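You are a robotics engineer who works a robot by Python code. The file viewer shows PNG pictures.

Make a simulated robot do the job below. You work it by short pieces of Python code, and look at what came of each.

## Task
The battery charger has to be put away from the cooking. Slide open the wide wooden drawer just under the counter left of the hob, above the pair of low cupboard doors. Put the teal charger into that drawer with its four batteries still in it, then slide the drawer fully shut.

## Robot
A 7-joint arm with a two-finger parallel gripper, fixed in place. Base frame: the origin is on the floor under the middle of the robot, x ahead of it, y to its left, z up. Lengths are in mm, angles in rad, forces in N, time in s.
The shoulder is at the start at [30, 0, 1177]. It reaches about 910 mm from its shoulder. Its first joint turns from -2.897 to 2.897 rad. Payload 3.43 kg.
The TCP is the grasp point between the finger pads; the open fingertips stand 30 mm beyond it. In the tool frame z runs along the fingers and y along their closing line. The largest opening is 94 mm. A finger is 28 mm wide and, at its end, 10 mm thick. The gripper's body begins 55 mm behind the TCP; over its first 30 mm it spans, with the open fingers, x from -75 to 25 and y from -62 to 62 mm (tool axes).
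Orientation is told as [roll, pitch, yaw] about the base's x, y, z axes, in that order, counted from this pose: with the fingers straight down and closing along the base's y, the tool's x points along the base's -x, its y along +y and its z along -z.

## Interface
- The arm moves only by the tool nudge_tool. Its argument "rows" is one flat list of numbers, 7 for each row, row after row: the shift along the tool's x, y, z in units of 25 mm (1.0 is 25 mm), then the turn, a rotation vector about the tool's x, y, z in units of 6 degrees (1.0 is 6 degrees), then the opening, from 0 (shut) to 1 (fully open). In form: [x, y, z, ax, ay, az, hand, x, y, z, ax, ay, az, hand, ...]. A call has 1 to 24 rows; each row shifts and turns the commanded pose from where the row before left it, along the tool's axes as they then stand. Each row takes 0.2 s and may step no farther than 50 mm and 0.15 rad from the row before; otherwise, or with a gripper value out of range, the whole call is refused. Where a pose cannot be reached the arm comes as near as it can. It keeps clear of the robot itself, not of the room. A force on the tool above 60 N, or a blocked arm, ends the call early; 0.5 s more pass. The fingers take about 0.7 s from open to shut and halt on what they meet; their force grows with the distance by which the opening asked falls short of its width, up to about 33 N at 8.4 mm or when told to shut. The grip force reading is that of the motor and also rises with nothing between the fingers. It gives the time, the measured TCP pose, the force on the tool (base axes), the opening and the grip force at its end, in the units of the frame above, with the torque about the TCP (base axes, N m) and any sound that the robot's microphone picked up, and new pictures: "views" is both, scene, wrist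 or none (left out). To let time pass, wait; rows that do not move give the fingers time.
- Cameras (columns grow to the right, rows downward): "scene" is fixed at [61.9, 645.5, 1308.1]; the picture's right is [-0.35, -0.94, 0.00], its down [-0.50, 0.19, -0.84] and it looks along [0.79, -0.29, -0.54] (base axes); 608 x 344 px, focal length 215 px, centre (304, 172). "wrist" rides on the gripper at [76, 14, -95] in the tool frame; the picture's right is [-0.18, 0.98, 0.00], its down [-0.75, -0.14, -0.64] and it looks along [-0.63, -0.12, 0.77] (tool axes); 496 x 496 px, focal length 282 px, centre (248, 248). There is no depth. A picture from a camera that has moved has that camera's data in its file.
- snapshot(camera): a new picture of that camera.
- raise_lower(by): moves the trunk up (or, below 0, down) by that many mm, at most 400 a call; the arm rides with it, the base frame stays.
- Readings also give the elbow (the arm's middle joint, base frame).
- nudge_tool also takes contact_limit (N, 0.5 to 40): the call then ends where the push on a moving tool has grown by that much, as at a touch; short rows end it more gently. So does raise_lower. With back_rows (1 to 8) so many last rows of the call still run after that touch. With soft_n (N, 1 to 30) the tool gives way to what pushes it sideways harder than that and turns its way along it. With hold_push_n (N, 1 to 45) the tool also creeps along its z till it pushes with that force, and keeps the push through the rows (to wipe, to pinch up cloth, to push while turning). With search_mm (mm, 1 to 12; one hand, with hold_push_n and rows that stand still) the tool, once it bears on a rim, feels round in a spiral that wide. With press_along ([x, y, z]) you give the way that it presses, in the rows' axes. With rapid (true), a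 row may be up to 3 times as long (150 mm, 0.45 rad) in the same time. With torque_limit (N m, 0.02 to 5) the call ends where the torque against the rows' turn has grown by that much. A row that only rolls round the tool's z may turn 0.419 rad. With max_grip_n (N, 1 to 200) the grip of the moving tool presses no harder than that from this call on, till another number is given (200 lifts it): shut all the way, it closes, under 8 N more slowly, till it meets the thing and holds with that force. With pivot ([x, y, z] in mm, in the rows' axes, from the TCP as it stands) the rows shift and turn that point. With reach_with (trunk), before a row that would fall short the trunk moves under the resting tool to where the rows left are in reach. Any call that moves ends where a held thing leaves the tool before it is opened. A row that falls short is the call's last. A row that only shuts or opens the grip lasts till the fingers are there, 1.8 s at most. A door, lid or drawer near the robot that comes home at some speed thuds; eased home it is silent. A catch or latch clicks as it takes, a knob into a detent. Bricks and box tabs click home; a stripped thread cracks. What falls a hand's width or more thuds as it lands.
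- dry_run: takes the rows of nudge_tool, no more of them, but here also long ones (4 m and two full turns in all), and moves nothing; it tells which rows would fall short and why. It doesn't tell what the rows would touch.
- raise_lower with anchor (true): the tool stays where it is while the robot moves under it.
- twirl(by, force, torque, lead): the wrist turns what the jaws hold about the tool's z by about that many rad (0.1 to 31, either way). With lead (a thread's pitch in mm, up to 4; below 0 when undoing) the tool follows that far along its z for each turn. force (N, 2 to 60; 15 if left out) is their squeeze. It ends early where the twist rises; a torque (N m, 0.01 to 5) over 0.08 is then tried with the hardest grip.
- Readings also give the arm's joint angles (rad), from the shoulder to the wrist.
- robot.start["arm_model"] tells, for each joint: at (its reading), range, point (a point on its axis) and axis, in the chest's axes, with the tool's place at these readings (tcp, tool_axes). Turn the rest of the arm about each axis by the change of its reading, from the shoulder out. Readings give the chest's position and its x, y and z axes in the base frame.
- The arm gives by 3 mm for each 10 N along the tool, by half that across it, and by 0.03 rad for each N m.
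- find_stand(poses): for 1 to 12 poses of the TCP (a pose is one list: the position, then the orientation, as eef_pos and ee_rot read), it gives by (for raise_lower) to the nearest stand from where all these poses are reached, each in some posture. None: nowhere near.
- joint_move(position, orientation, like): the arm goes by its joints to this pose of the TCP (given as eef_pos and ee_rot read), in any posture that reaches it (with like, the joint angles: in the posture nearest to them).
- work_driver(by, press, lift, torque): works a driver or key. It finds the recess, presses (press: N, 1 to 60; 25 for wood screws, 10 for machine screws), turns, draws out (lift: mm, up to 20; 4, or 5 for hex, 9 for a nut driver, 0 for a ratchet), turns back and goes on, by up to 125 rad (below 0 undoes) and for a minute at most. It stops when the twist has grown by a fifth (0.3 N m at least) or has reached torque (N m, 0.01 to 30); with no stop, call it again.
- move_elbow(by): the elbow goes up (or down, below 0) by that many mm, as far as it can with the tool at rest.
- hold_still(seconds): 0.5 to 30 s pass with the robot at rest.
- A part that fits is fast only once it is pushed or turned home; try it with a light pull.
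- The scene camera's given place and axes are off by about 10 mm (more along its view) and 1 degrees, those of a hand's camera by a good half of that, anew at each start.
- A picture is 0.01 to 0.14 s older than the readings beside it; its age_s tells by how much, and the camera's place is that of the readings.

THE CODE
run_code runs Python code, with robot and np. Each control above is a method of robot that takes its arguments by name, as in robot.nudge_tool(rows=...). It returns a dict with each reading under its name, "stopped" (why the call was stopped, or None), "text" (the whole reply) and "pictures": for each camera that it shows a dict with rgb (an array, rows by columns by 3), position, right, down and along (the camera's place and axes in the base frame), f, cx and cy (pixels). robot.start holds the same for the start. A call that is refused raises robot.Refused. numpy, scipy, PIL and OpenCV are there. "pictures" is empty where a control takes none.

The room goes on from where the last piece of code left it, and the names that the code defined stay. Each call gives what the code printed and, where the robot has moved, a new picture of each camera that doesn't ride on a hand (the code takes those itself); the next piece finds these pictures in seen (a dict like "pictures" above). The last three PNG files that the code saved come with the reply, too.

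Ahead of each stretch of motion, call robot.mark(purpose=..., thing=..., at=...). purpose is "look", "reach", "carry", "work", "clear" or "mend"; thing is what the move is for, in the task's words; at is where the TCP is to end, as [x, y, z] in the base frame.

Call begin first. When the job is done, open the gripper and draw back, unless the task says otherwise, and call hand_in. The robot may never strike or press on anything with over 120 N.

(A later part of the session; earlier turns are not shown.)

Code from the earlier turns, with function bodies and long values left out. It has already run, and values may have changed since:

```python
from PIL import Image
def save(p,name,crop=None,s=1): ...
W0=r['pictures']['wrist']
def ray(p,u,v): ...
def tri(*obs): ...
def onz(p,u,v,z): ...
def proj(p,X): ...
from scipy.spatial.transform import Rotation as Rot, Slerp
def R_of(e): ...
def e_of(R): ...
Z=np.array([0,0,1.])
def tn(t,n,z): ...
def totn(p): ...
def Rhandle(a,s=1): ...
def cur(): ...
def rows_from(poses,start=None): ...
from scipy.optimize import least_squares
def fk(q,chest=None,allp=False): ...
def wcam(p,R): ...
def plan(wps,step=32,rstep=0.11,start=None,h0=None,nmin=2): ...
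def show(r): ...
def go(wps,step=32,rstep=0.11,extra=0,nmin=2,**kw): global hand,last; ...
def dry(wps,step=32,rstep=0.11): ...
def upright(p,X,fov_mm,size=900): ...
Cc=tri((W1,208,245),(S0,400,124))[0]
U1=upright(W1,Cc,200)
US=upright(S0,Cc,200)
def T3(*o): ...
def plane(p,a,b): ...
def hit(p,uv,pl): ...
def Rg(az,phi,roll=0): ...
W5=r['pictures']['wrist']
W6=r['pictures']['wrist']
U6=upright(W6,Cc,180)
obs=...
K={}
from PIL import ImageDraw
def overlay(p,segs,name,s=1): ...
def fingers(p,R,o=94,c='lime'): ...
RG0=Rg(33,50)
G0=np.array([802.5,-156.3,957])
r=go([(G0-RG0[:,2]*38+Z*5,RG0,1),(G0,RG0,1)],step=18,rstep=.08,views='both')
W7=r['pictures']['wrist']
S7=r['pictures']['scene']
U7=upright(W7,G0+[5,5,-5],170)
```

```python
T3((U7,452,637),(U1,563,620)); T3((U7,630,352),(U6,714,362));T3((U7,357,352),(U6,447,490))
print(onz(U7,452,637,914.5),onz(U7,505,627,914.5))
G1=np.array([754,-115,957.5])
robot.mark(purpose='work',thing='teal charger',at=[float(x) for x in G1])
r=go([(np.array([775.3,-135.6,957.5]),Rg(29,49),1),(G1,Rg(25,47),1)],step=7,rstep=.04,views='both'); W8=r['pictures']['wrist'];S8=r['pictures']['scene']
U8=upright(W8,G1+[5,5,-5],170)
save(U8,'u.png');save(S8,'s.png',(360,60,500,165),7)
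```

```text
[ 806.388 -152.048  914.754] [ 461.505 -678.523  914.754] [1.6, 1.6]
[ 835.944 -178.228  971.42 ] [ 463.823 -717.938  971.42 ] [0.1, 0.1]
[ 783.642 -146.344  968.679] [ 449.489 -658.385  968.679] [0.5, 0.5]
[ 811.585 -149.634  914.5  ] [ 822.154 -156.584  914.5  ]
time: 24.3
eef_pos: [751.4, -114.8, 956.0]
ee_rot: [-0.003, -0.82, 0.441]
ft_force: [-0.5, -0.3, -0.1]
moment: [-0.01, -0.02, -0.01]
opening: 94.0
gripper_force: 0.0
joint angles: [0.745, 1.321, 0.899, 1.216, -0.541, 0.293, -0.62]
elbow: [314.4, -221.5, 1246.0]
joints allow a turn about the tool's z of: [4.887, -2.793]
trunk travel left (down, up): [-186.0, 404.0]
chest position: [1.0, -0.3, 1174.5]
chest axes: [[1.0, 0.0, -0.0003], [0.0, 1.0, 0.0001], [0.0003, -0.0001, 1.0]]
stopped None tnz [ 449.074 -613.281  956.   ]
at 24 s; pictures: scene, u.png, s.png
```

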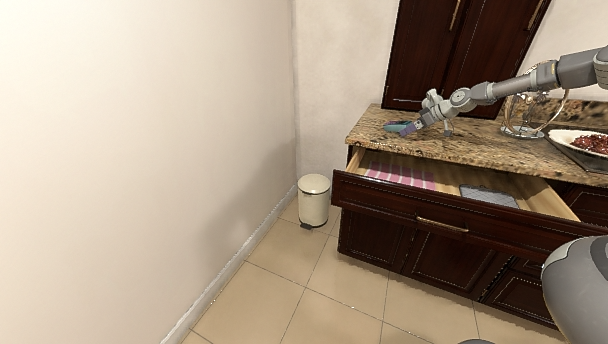

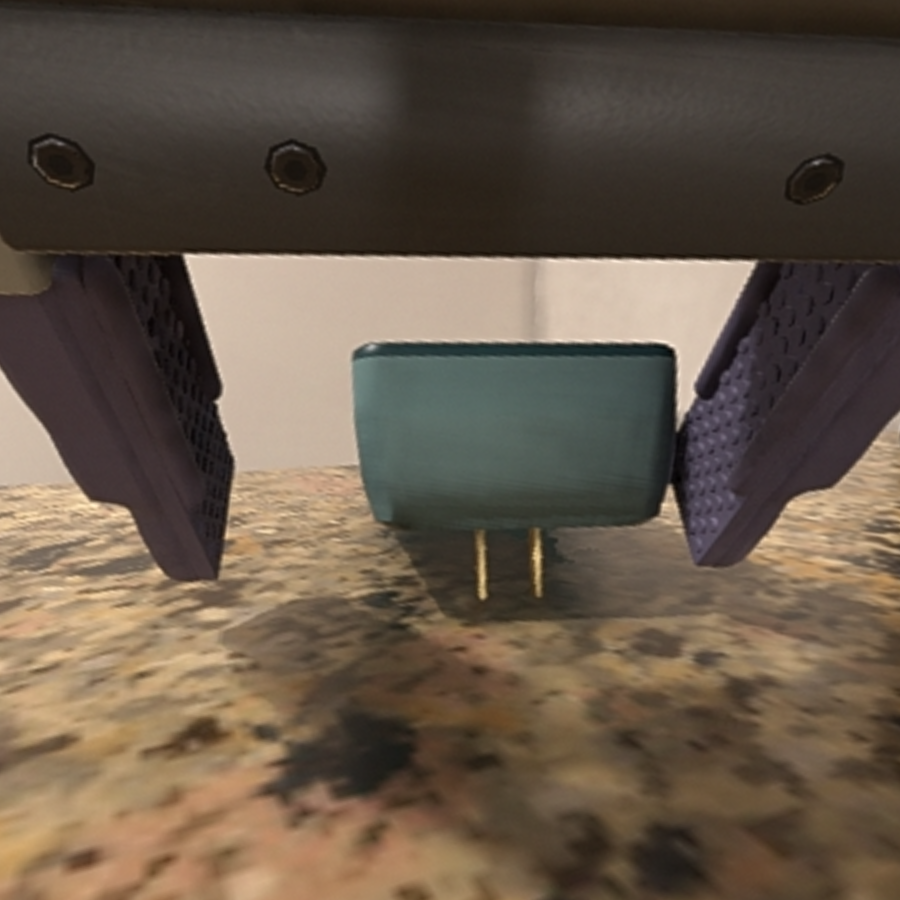

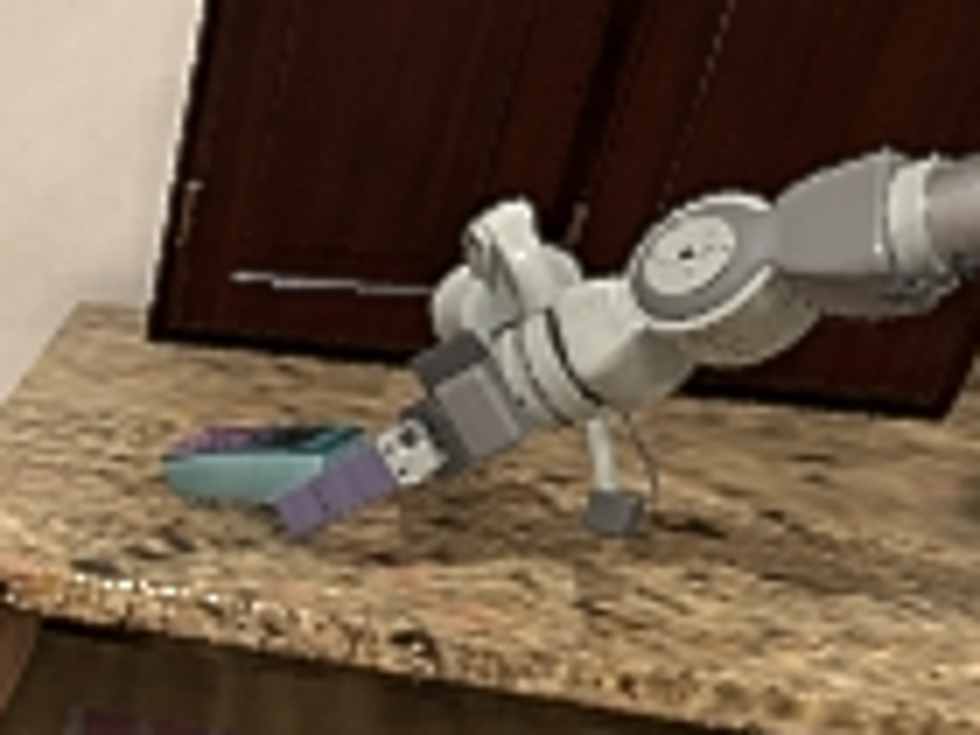

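```python
US8=upright(S8,Cc,200);save(US8,'b.png')
pts=[(np.array([835.9,-178.2,971.4]),U8,(668,346),1),(np.array([783.6,-146.3,968.7]),U8,(368,357),.5),(np.array([811.6,-149.6,914.5]),U8,(483,599),1),(np.array([822.2,-156.6,914.5]),U8,(539,597),1)]
tnl=np.array([830,-62.5,941.]);pts.append((tnl,S8,proj(S7,tnl)+np.array([383.3-387.1,126.4-126.8]),15))
E0=np.array([809.,-163.5,0])
def xf(x,P): return Rot.from_euler('z',x[2]).apply(P-E0)+[x[0],x[1],0]
s=least_squares(lambda x:np.concatenate([(proj(c,xf(x,P))-uv)*w for P,c,uv,w in pts]),[770,-125,-.5])
print(s.x,58+np.degrees(s.x[2]),s.fun)
a,b=onz(U8,483,599,914.5),onz(U8,539,597,914.5);print(a,b,np.linalg.norm(a-b),U8['position'])
p,R=cur();print('end centre, tool y',(np.array([*s.x[:2],956])-p)@R[:,1],'ahead',(np.array([*s.x[:2],956])-p)@[.906,.423,0])
```

```text
[ 770.869 -120.728   -0.564] 25.662356556997473 [  1.131   4.405  -1.383   3.348   1.747   8.938   1.851   9.581 -10.747
  -1.219]
[ 786.146 -108.182  914.5  ] [ 792.035 -120.075  914.5  ] 13.270111766687933 [ 635.9 -155.3  968.2]
end centre, tool y -13.637731891828675 ahead 15.131890405330044
at 24 s; pictures: b.png
```

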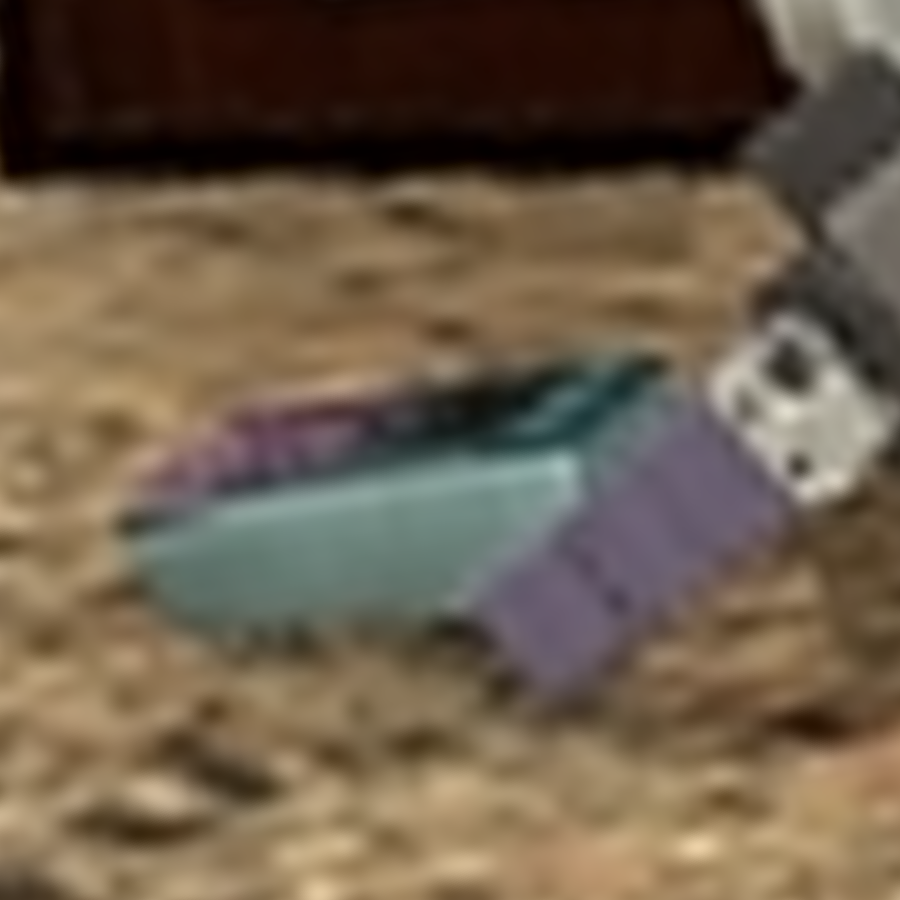

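```python
A=np.array([np.cos(np.radians(26)),np.sin(np.radians(26)),0]);Y=np.cross(Z,A)
G2=np.array([770,-121,953.])+A*48; RG2=Rg(26,42)
p,R=cur()
wp=[(p+A*8-Y*9,Rg(25.5,46),1),(G2,RG2,1)]
dry(wp)
robot.mark(purpose='reach',thing='teal charger',at=[float(x) for x in G2])
r=go(wp,step=12,rstep=.05,views='both'); W9=r['pictures']['wrist'];S9=r['pictures']['scene']
save(upright(W9,G2+[5,5,-5],170),'u.png');save(upright(S9,Cc,250),'s.png');print(G2)
```

```text
4 every row is in reach
time: 26.2
eef_pos: [813.3, -101.0, 955.5]
ee_rot: [0.004, -0.733, 0.448]
ft_force: [0.3, 0.0, 0.2]
moment: [0.02, 0.02, 0.01]
opening: 94.0
gripper_force: 0.1
joint angles: [0.508, 1.461, 0.915, 0.709, -0.517, 0.609, -0.677]
elbow: [365.5, -150.6, 1192.8]
joints allow a turn about the tool's z of: [4.189, -2.443]
trunk travel left (down, up): [-186.0, 404.0]
chest position: [1.1, -0.2, 1174.5]
chest axes: [[1.0, 0.0, -0.0004], [0.0, 1.0, 0.0], [0.0004, 0.0, 1.0]]
stopped None tnz [ 502.543 -647.386  955.5  ]
[813.142 -99.958 953.   ]
at 26 s; pictures: scene, u.png, s.png
```

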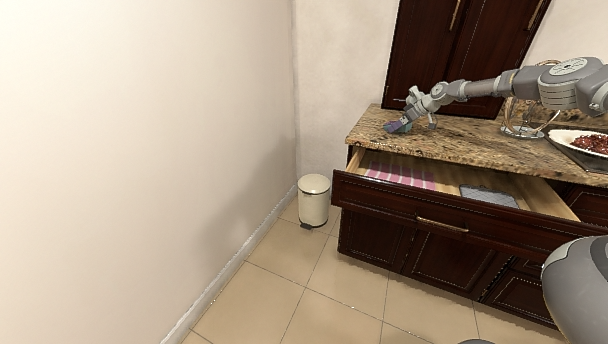

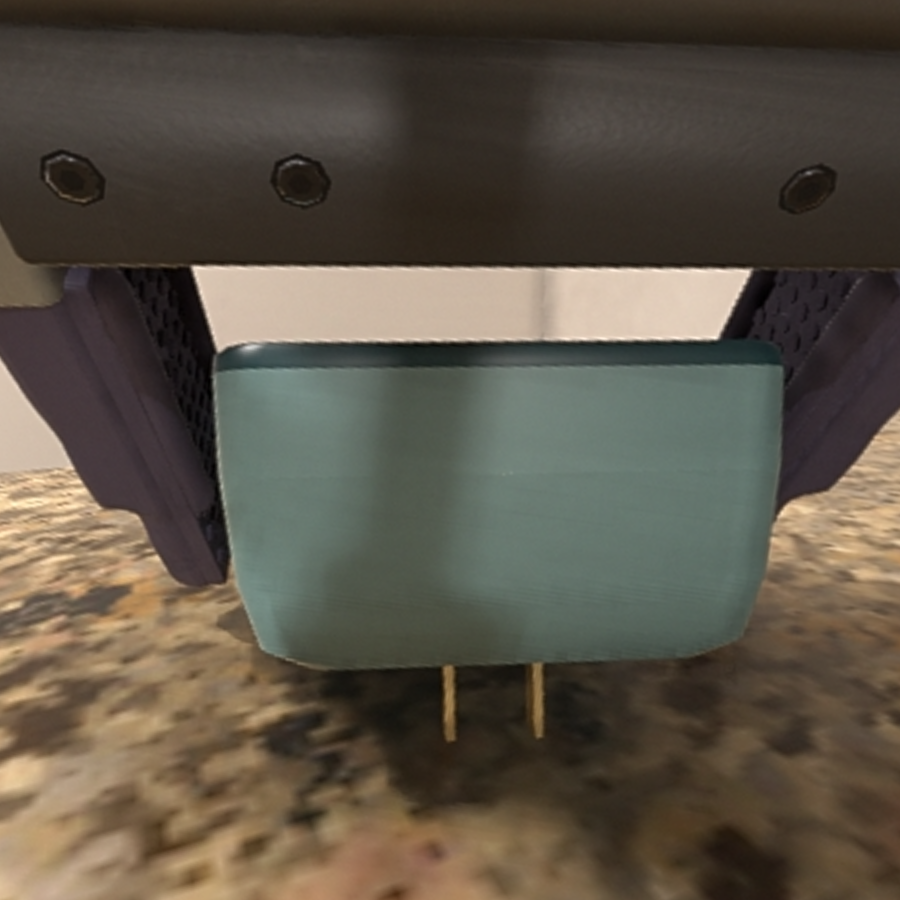

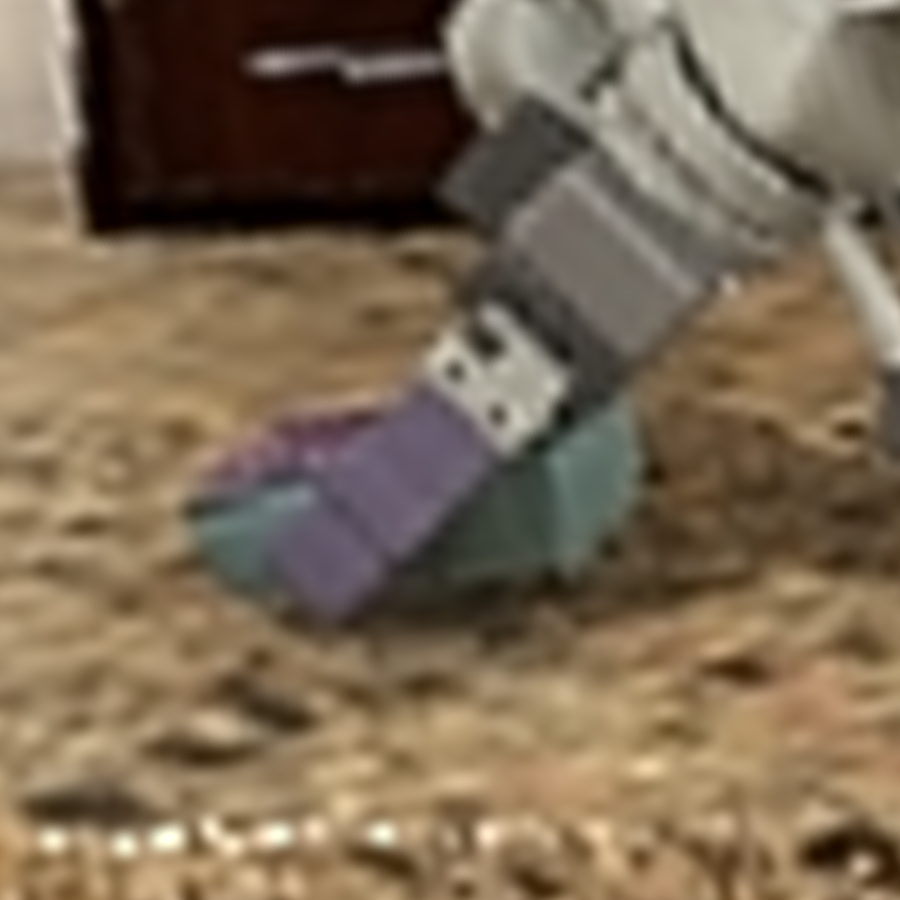

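```python
U9=upright(W9,G2+[5,5,-5],170)
a=T3((U9,450,740),(U8,483,599));b=T3((U9,539,738),(U8,539,597));p,R=cur();print('prongs tool y',((a+b)/2-p)@R[:,1])
r=robot.nudge_tool(rows=[0,0,0,0,0,0,0],max_grip_n=30,views='both');last=r;hand=0;show(r)
W10=r['pictures']['wrist'];S10=r['pictures']['scene'];Gp,GR=cur()
save(upright(W10,G2+[5,5,-5],170),'u.png');save(upright(S10,Cc,250),'s.png')
dry([(Gp+Z*30-A*15,RG2,0),(tn(400,-520,1000),Rg(35,42),0),(tn(250,-385,960),Rg(45,42),0),(tn(245,-385,785),Rg(45,42),0)])
```

```text
[ 775.066 -111.64   918.462] [ 468.018 -627.814  918.462] [0.0, 0.0]
[ 779.022 -122.79   918.962] [ 462.912 -638.486  918.962] [0.2, 0.2]
prongs tool y 1.0870125809260498
time: 27.4
eef_pos: [812.9, -99.4, 955.3]
ee_rot: [0.004, -0.733, 0.448]
ft_force: [-0.3, 0.1, 2.0]
mean force: [-0.21, 0.37, 0.45]
moment: [0.01, -0.02, -0.02]
opening: 73.0
gripper_force: 33.5
joint angles: [0.51, 1.459, 0.913, 0.714, -0.517, 0.607, -0.675]
elbow: [360.8, -151.7, 1190.9]
joints allow a turn about the tool's z of: [4.189, -2.443]
trunk travel left (down, up): [-186.0, 404.0]
chest position: [0.8, -0.2, 1174.5]
chest axes: [[1.0, 0.0, -0.0002], [0.0, 1.0, 0.0], [0.0002, 0.0, 1.0]]
stopped None tnz [ 503.394 -645.973  955.3  ]
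19 every row is in reach
at 27 s; pictures: scene, u.png, s.png
```

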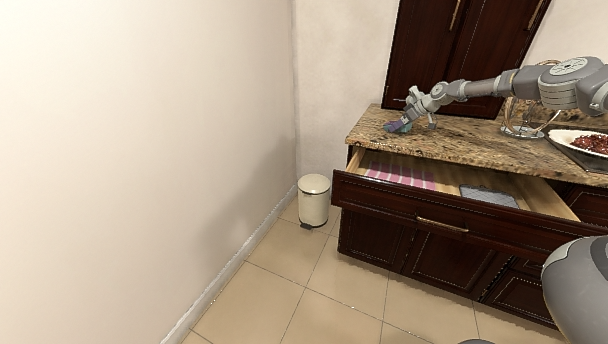

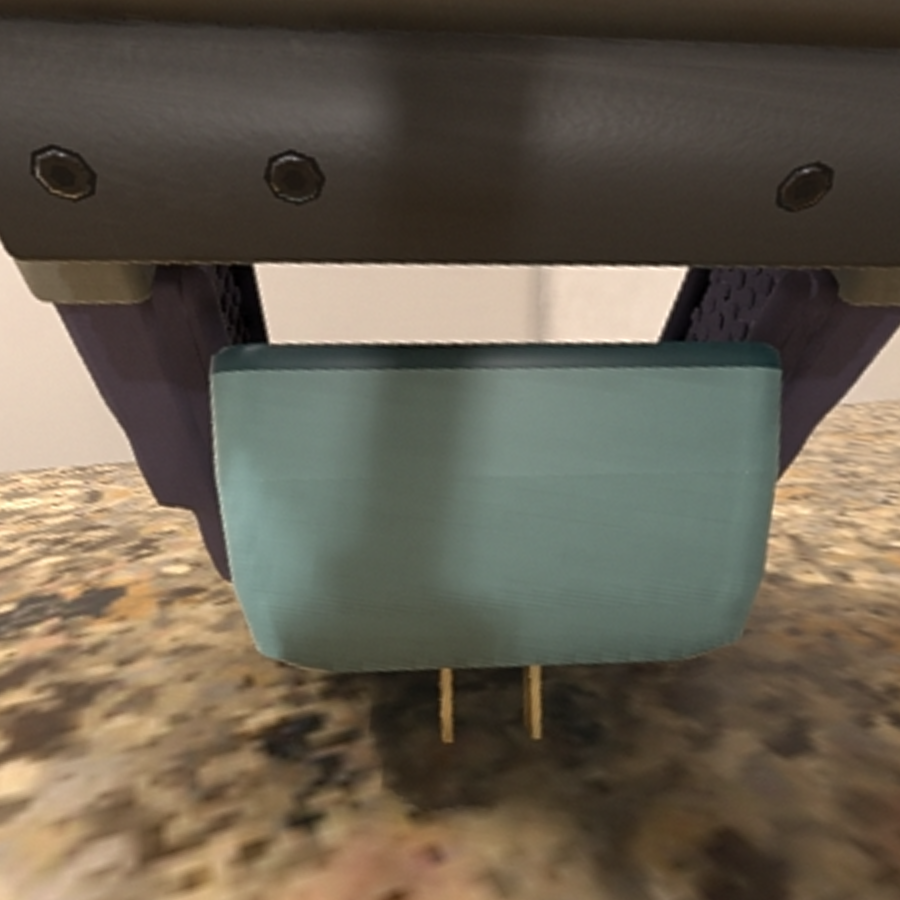

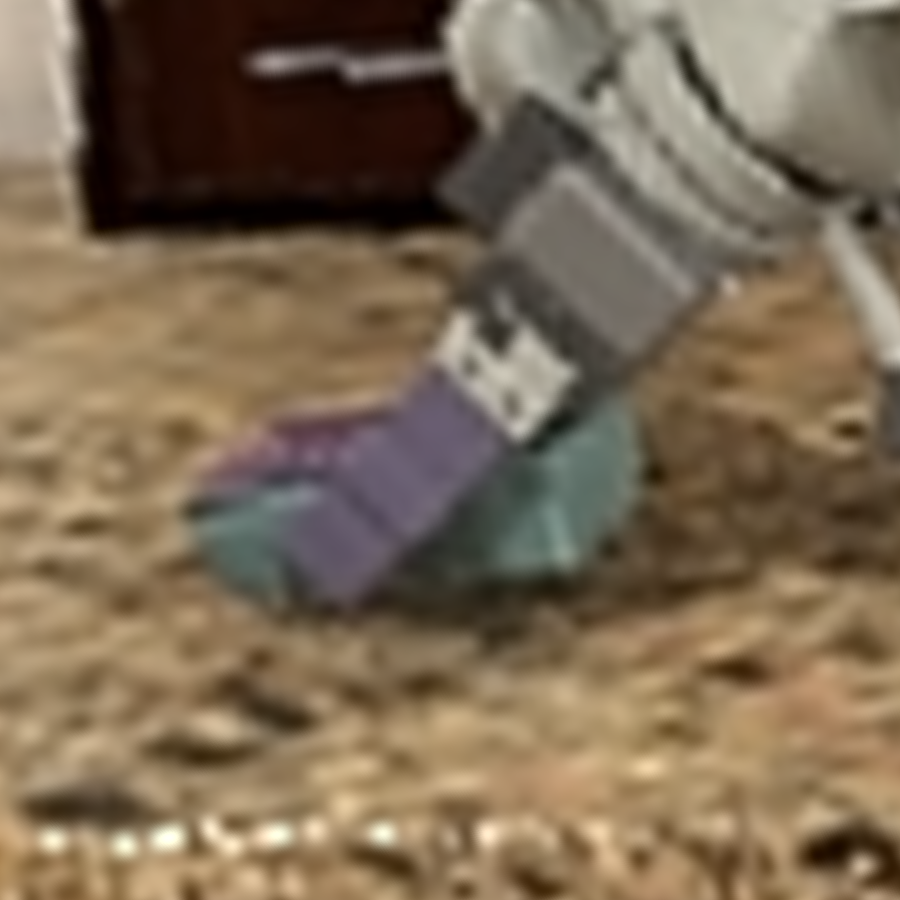

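```python
wp=[(Gp+Z*28-A*12,RG2,0),(tn(400,-520,1005),Rg(35,42),0),(tn(235,-383,965),Rg(45.1,42),0)]
dry(wp,step=24)
robot.mark(purpose='carry',thing='teal charger',at=[float(x) for x in tn(235,-383,783)])
r=go(wp,step=24,views='both'); W11=r['pictures']['wrist'];S11=r['pictures']['scene']
save(W11,'w.png',None,2);save(S11,'s.png',(340,40,608,260),4)
```

```text
18 every row is in reach
time: 31.6
eef_pos: [438.2, -105.4, 964.9]
ee_rot: [-0.008, -0.727, 0.793]
ft_force: [0.8, 1.0, -2.4]
moment: [-0.04, 0.0, -0.01]
opening: 73.0
gripper_force: 32.1
joint angles: [1.417, 1.049, 1.012, 2.238, -0.654, 0.162, -0.901]
elbow: [113.7, -317.6, 1340.2]
joints allow a turn about the tool's z of: [5.76, -2.618]
trunk travel left (down, up): [-186.0, 404.0]
chest position: [1.0, -0.4, 1174.5]
chest axes: [[1.0, 0.0, -0.0003], [0.0, 1.0, 0.0001], [0.0003, -0.0001, 1.0]]
stopped None tnz [ 234.654 -384.793  964.9  ]
at 32 s; pictures: scene, w.png, s.png
```

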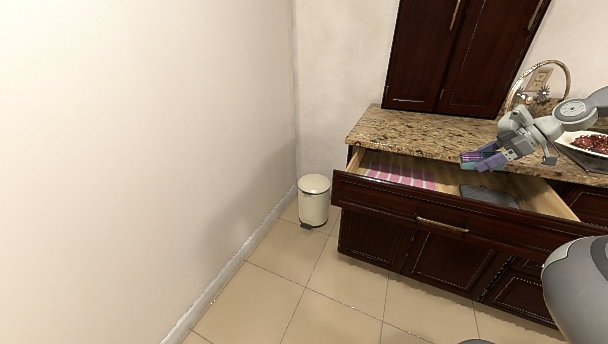

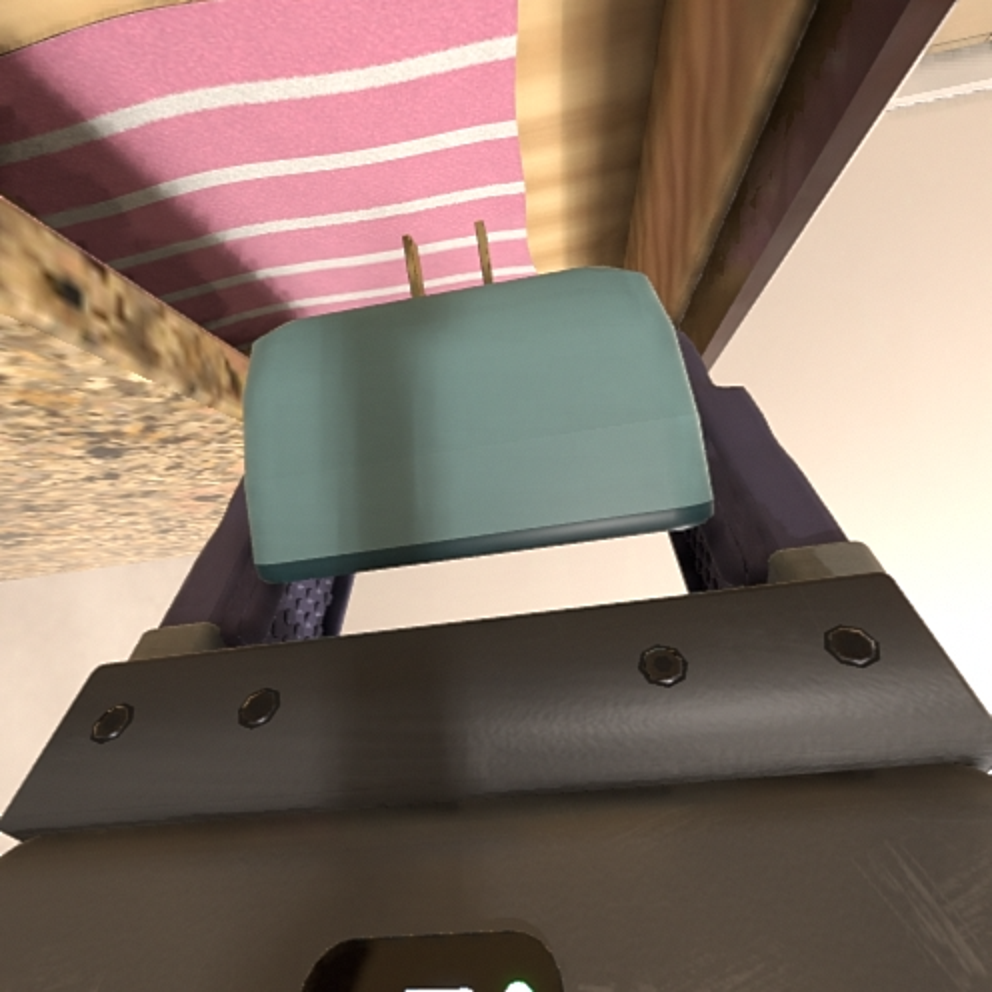

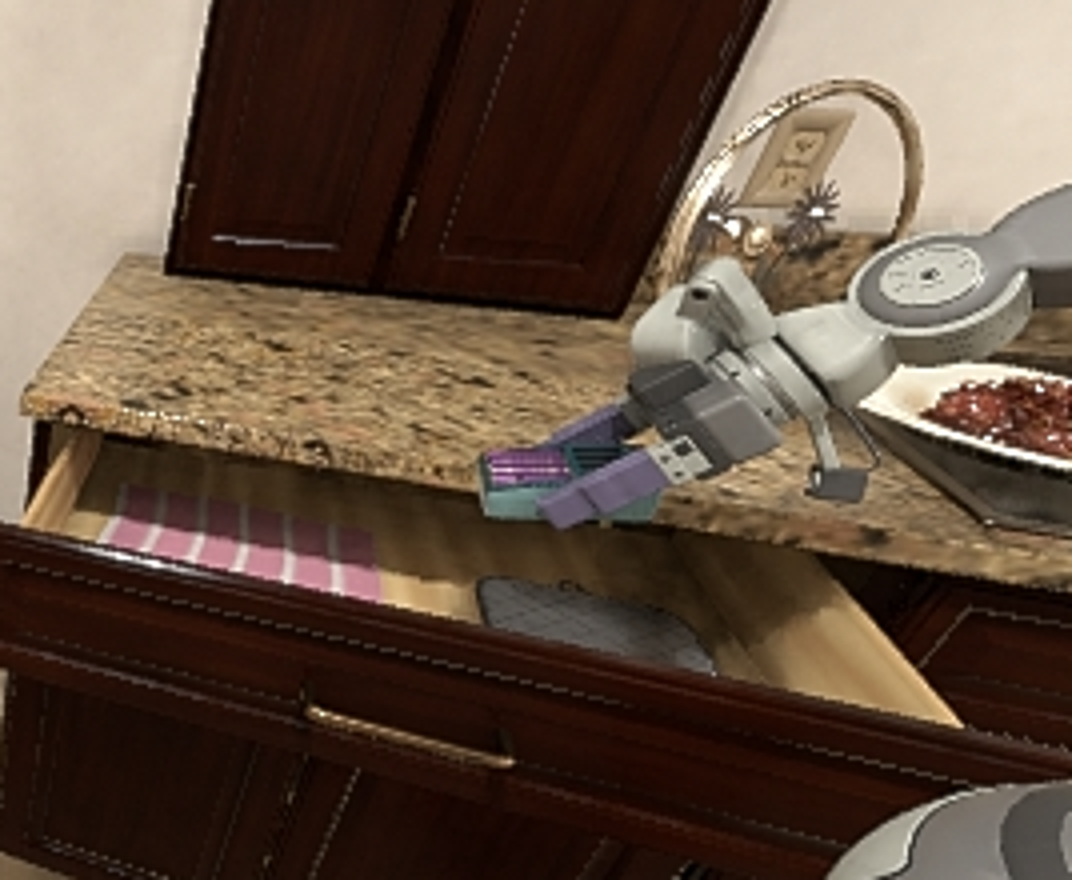

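```python
for a,b in[((625,205),(517,45)),((644,278),(517,127)),((668,338),(524,187))]: T3((W5,a[0]/2,a[1]/2),(W11,b[0]/2,b[1]/2))
print('box inner',totn(hit(W11,(780/2,50/2),plane(W5,(703/2,0),(800/2,370/2)))))
print('counter',totn(onz(W11,100/2,262/2,890)),totn(onz(W11,100/2,352/2,916)))
print('floor/front',totn(onz(W11,655/2,60/2,742)))
wp=[(tn(238,-380,815),Rg(45.1,42),0)]
dry(wp)
r=go(wp,step=22,views='both'); W12=r['pictures']['wrist'];S12=r['pictures']['scene']
save(W12,'w.png',None,2);save(S12,'s.png',(340,40,608,260),4)
```

```text
[506.308  -5.719 730.635] [ 353.337 -362.675  730.635] [0.7, 0.7]
[544.478  24.987 731.583] [ 402.031 -368.037  731.583] [1.1, 1.1]
[579.231  59.475 732.607] [ 450.992 -368.311  732.607] [0.9, 0.9]
box inner [ 264.51  -292.017  845.823]
counter [ 236.16 -480.3   890.  ] [ 234.245 -478.837  916.   ]
floor/front [ 366.724 -296.389  742.   ]
6 every row is in reach
time: 33.8
eef_pos: [436.6, -98.9, 814.1]
ee_rot: [0.001, -0.741, 0.788]
ft_force: [-0.4, -0.8, -1.7]
moment: [0.0, 0.01, 0.02]
opening: 73.0
gripper_force: 33.1
joint angles: [1.237, 1.353, 0.709, 2.07, -0.784, -0.044, -0.995]
elbow: [167.6, -333.7, 1225.5]
joints allow a turn about the tool's z of: [6.283, -2.967]
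trunk travel left (down, up): [-186.0, 404.0]
chest position: [0.8, -0.6, 1174.5]
chest axes: [[1.0, 0.0, -0.0001], [0.0, 1.0, 0.0004], [0.0001, -0.0004, 1.0]]
stopped None tnz [ 238.129 -379.072  814.1  ]
at 34 s; pictures: scene, w.png, s.png
```

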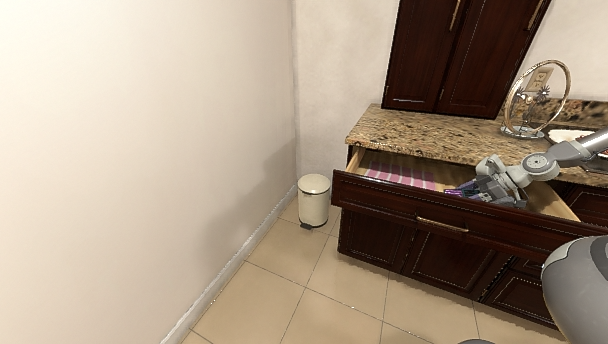

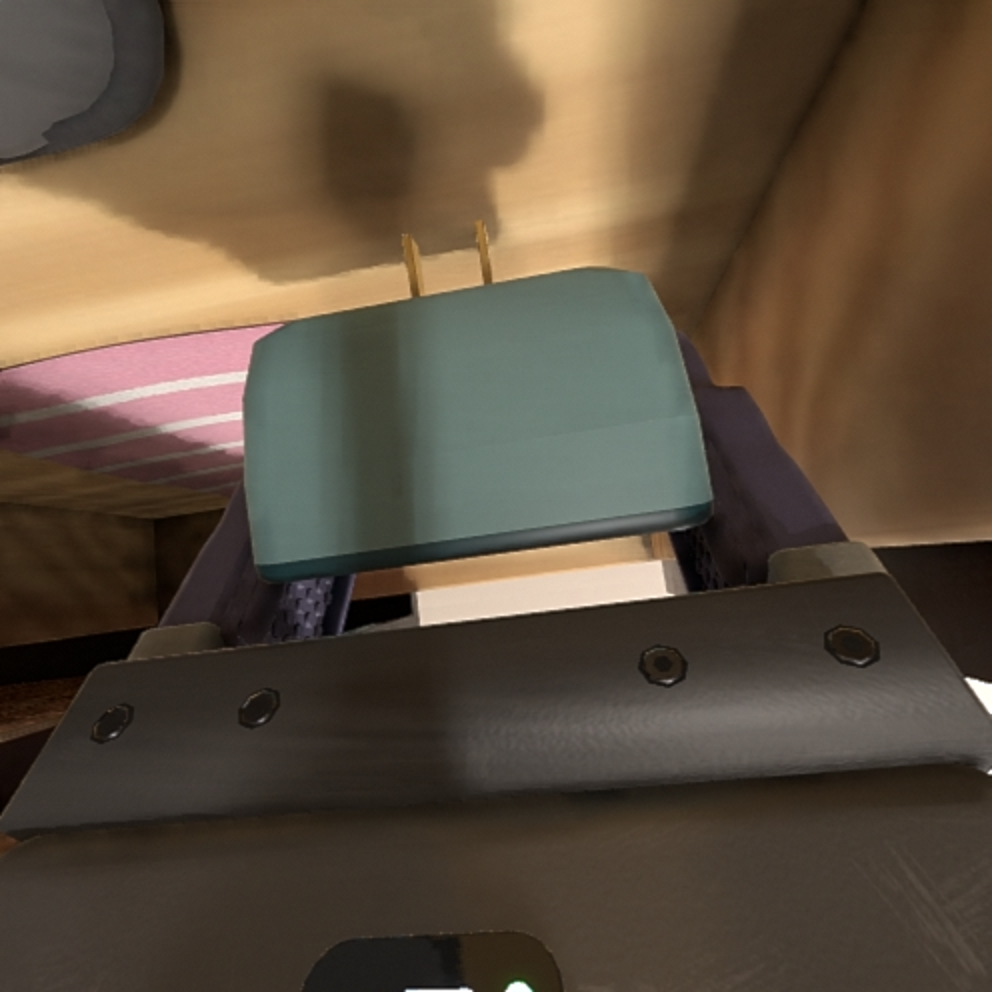

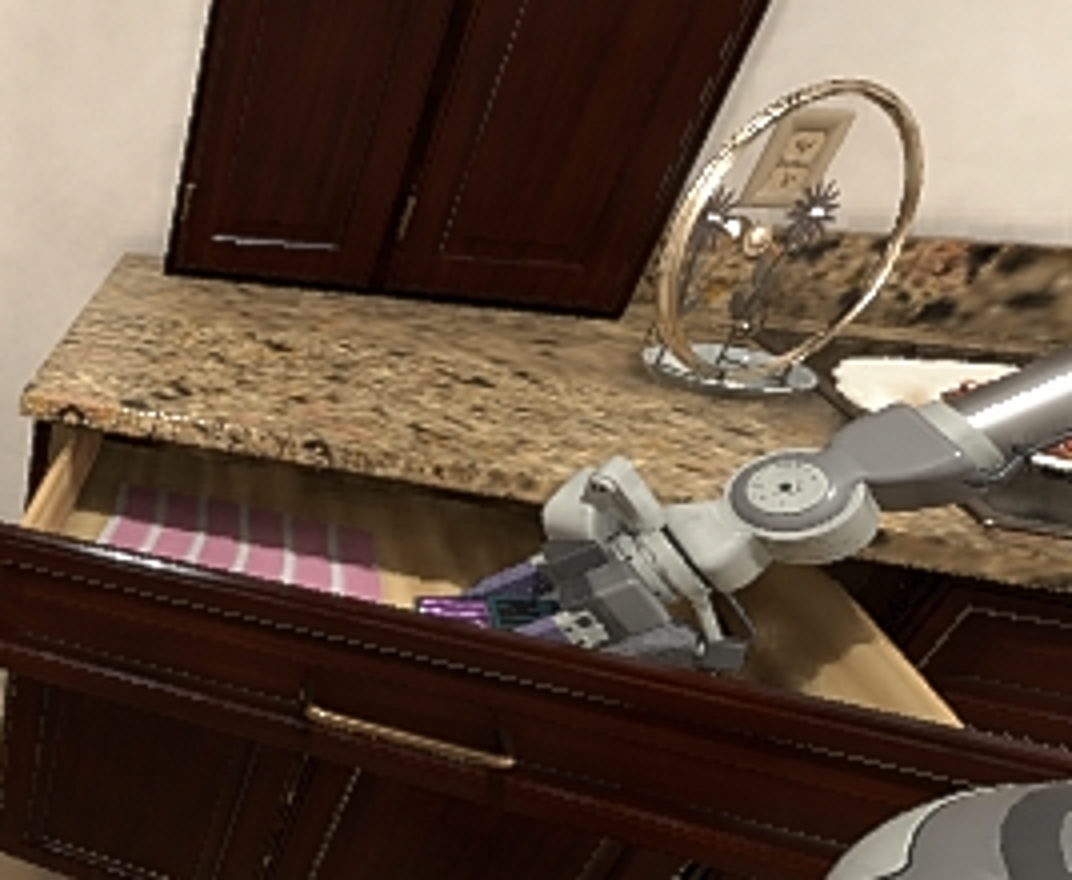

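```python
print('holder',totn(onz(W12,162/2,60/2,735)),totn(onz(W12,120/2,130/2,735)))
robot.mark(purpose='carry',thing='teal charger',at=[float(x) for x in tn(236,-376,768)])
r=go([(tn(236,-376,756),Rg(45.1,42),0)],step=4,contact_limit=3,views='both'); W13=r['pictures']['wrist'];S13=r['pictures']['scene']
save(upright(W13,cur()[0]-Z*15,220),'w.png');save(S13,'s.png',(340,40,608,260),4)
```

```text
holder [ 200.487 -425.96   735.   ] [ 211.723 -444.007  735.   ]
time: 37.1
eef_pos: [435.0, -97.1, 770.6]
ee_rot: [-0.001, -0.733, 0.792]
ft_force: [0.5, -0.1, -1.8]
moment: [0.01, 0.03, 0.02]
opening: 73.0
gripper_force: 32.6
joint angles: [1.204, 1.447, 0.653, 1.998, -0.813, -0.079, -1.021]
elbow: [181.4, -332.7, 1190.5]
joints allow a turn about the tool's z of: [6.283, -3.84]
trunk travel left (down, up): [-184.0, 406.0]
chest position: [0.9, -0.4, 1174.5]
chest axes: [[1.0, 0.0, -0.0003], [0.0, 1.0, 0.0002], [0.0003, -0.0002, 1.0]]
stopped in row 14: the force on the tool changed by as much as was asked; the commanded pose now lies on the row's line, as far along as the tool got
stopped stopped in row 14: the force on the tool changed by as much as was asked; the commanded pose now lies on the row's line, as far along as the tool got tnz [ 238.274 -376.668  770.6  ]
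at 37 s; pictures: scene, w.png, s.png
```

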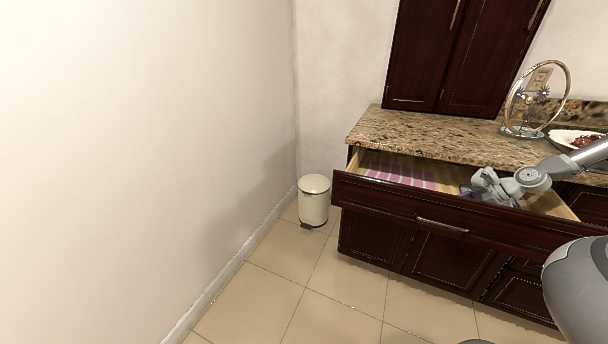

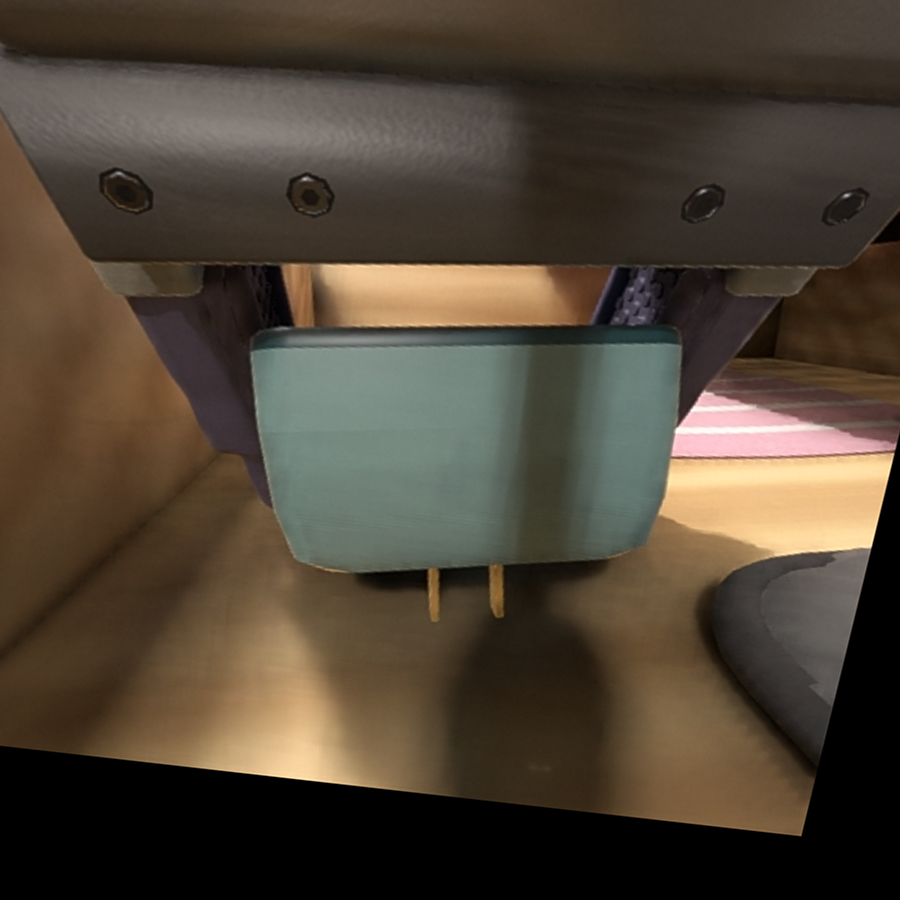

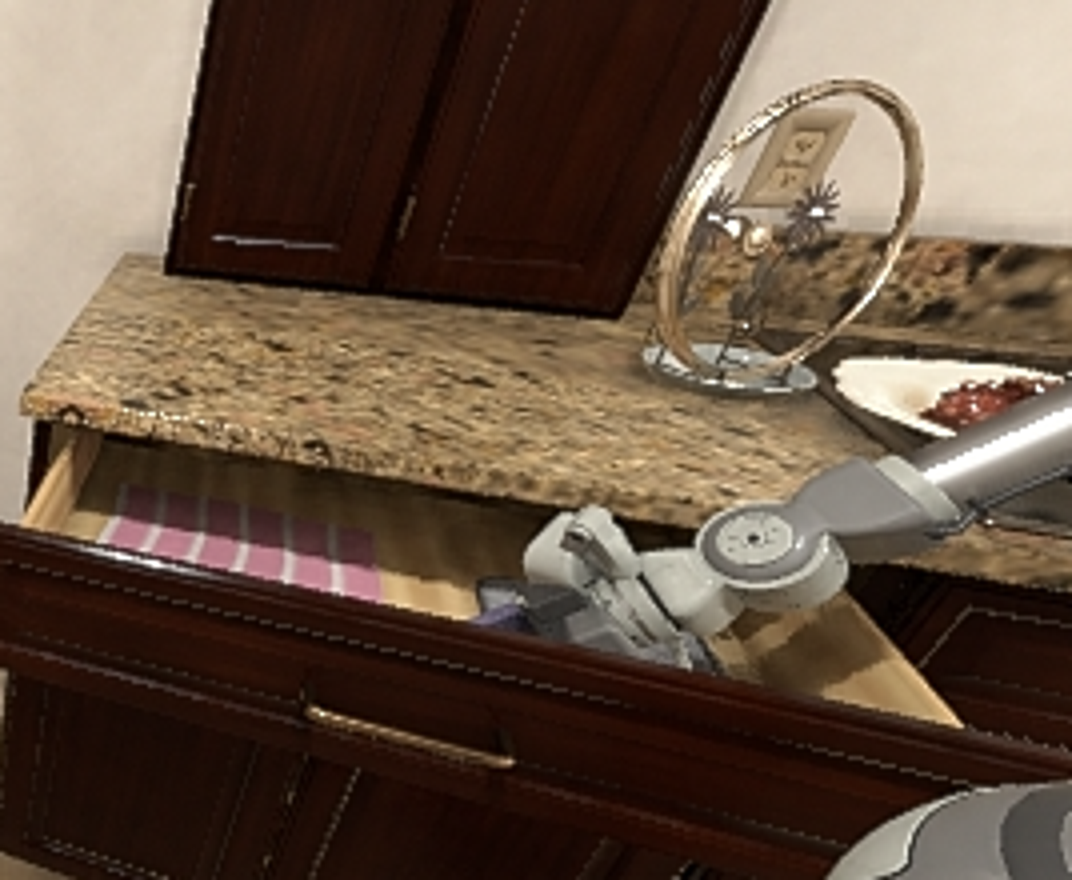

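```python
U13=upright(W13,cur()[0]-Z*15,220)
pl=plane(W12,(860/2,10/2),(715/2,290/2))
for uv in[(10,648),(110,555),(200,472)]: print('floor/front',totn(hit(U13,uv,pl)))
pl=plane(W11,(663/2,5/2),(627/2,255/2))
for uv in[(10,648),(110,555),(200,472)]: print('floor/front',totn(hit(U13,uv,pl)))
pl=plane(W5,(500/2,186/2),(400/2,228/2))
for uv in[(700,458),(800,456)]: print('towel edge',totn(hit(U13,uv,pl)))
p,R=cur()
for z in (914.5,917,918.7):
    x=onz(upright(W10,G2+[5,5,-5],170),447,742,z); print(z,totn(p+R@GR.T@(x-Gp)))
```

```text
floor/front [ 203.006 -295.39   732.701]
floor/front [ 236.613 -295.66   733.024]
floor/front [ 297.993 -295.725  733.014]
floor/front [ 202.782 -295.567  732.855]
floor/front [ 237.655 -295.073  732.515]
floor/front [ 302.468 -294.063  731.572]
towel edge [ 301.897 -484.656  730.111]
towel edge [ 297.195 -524.1    730.966]
914.5 [ 204.139 -371.203  729.779]
917 [ 200.505 -370.904  732.278]
918.7 [ 198.034 -370.701  733.977]
at 37 s; pictures: none, as the robot has not moved
```

```python
robot.mark(purpose='clear',thing='teal charger',at=[float(x) for x in tn(255,-355,945)])
r=robot.nudge_tool(rows=[0,0,0,0,0,0,.82, 0,0,0,0,0,0,1]);last=r;hand=1;show(r)
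W14=robot.snapshot(camera='wrist')['pictures']['wrist'];save(upright(W14,cur()[0]-Z*15,220),'a.png')
wp=[(tn(232,-377,845),Rg(45.1,38),1),(tn(255,-355,945),Rg(45.1,14,-14),1)]
wp2=[(tn(305,-195,920),Rhandle(45),.55),(tn(309.8,-172,812),Rhandle(22),.4)]
dry(wp+wp2+[(tn(309.8,-214,792),Rhandle(20),.4),(tn(310,-465,792),Rhandle(20),0)],step=40,rstep=.14)
r=go(wp,step=28,views='both'); W15=r['pictures']['wrist'];S15=r['pictures']['scene']
save(W15,'w.png',None,2)
```

```text
time: 38.2
eef_pos: [435.1, -98.7, 771.0]
ee_rot: [0.0, -0.732, 0.782]
ft_force: [0.1, -0.2, 0.6]
mean force: [-0.04, 0.24, -0.09]
moment: [-0.01, 0.05, -0.01]
opening: 94.0
gripper_force: 0.1
joint angles: [1.208, 1.445, 0.653, 2.0, -0.812, -0.08, -1.019]
elbow: [183.6, -332.2, 1192.0]
joints allow a turn about the tool's z of: [6.283, -3.84]
trunk travel left (down, up): [-184.0, 406.0]
chest position: [0.8, -0.4, 1174.5]
chest axes: [[1.0, 0.0, -0.0002], [0.0, 1.0, 0.0002], [0.0002, -0.0002, 1.0]]
stopped None tnz [ 237.212 -377.868  771.   ]
21 every row is in reach
time: 40.7
eef_pos: [430.7, -69.8, 945.8]
ee_rot: [-0.253, -0.239, 0.849]
ft_force: [-0.4, -0.3, -0.2]
moment: [0.01, -0.01, -0.01]
opening: 94.0
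gripper_force: 0.1
joint angles: [0.3, 0.581, 0.099, 2.347, -0.232, -0.122, -0.813]
elbow: [254.4, -64.6, 1456.8]
joints allow a turn about the tool's z of: [5.76, -3.491]
trunk travel left (down, up): [-184.0, 406.0]
chest position: [0.8, -0.4, 1174.5]
chest axes: [[1.0, 0.0, -0.0002], [0.0, 1.0, 0.0001], [0.0002, -0.0001, 1.0]]
stopped None tnz [ 254.577 -354.352  945.8  ]
at 41 s; pictures: scene, a.png, w.png
```

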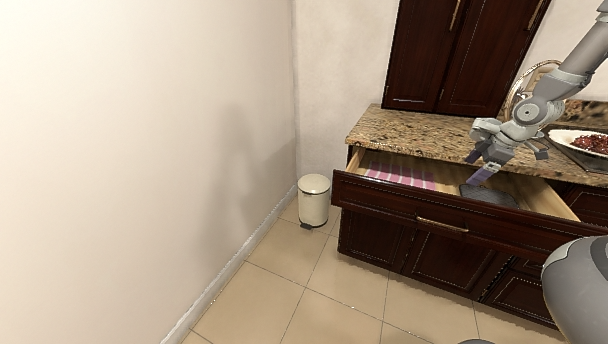

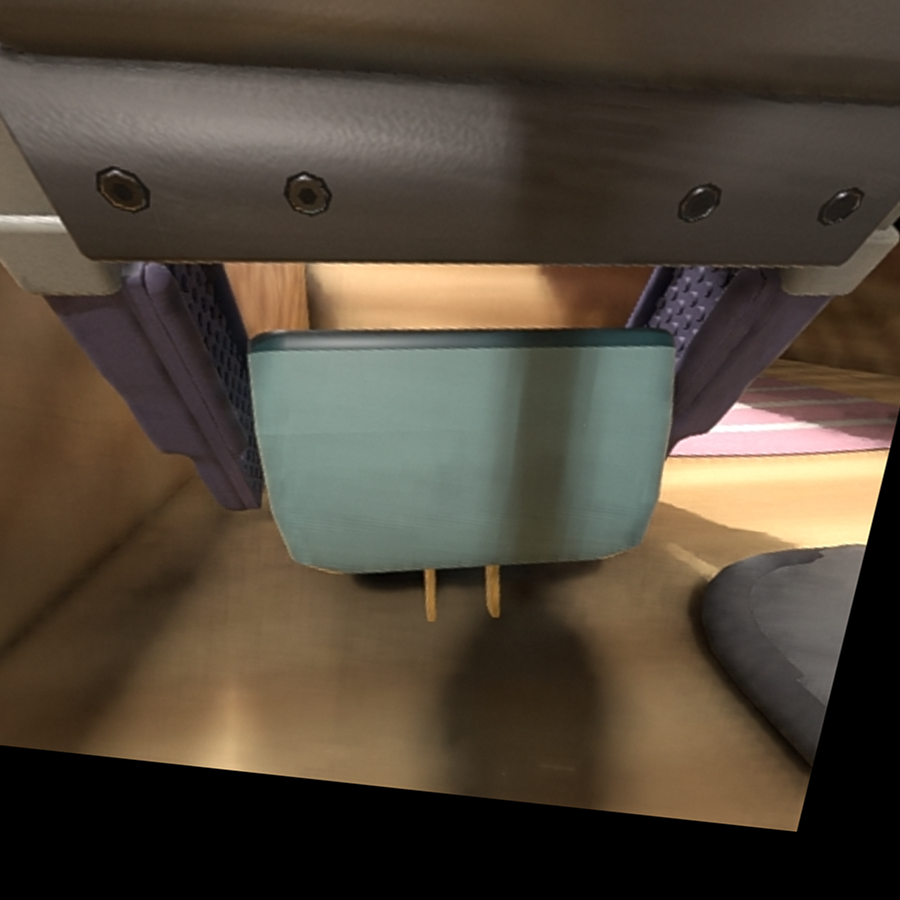

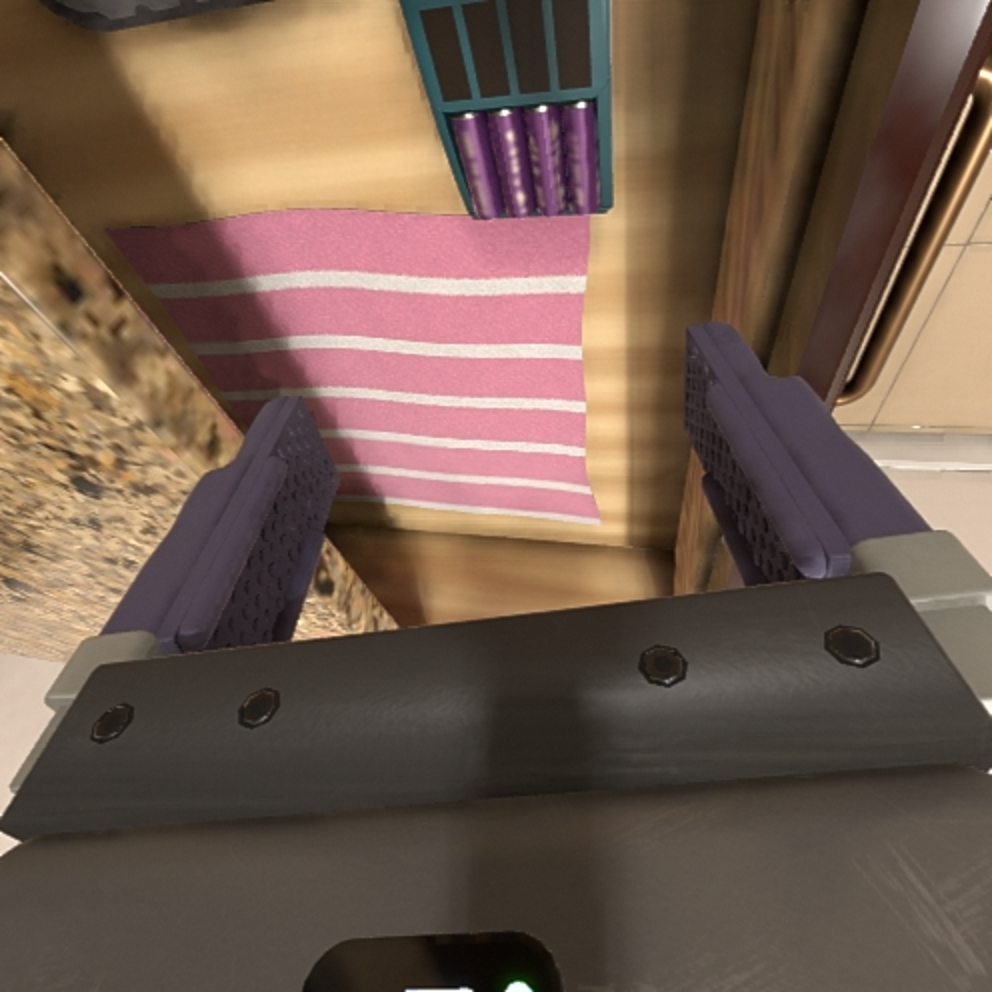

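```python
print('bar',totn(onz(W15,930/2,245/2,789)))
wp2=[(tn(305,-190,928),Rhandle(45),.55),(tn(309.8,-170,808),Rhandle(20),.4)]
dry(wp2+[(tn(309.8,-214,792),Rhandle(20),.35)])
robot.mark(purpose='reach',thing='drawer handle',at=[float(x) for x in tn(309.8,-214,792)])
r=go(wp2,views='both'); W16=r['pictures']['wrist'];S16=r['pictures']['scene']
overlay(W16,[([tn(245,-223.5,789),tn(372,-223.5,789)],'lime')],'w.png',2)
```

```text
bar [ 300.815 -224.87   789.   ]
12 every row is in reach
time: 43.3
eef_pos: [339.5, 99.3, 807.6]
ee_rot: [-1.218, 0.006, 0.786]
ft_force: [0.3, -0.2, -0.4]
moment: [0.0, -0.01, -0.01]
opening: 38.8
gripper_force: 0.1
joint angles: [-1.449, 1.484, -0.428, 2.096, 1.977, -0.644, -1.379]
elbow: [87.8, 362.3, 1170.4]
joints allow a turn about the tool's z of: [5.061, -1.745]
trunk travel left (down, up): [-184.0, 406.0]
chest position: [-0.1, -0.0, 1172.6]
chest axes: [[1.0, 0.0, -0.0002], [0.0, 1.0, -0.0002], [0.0002, 0.0002, 1.0]]
stopped None tnz [ 309.982 -170.388  807.6  ]
at 43 s; pictures: scene, w.png
```

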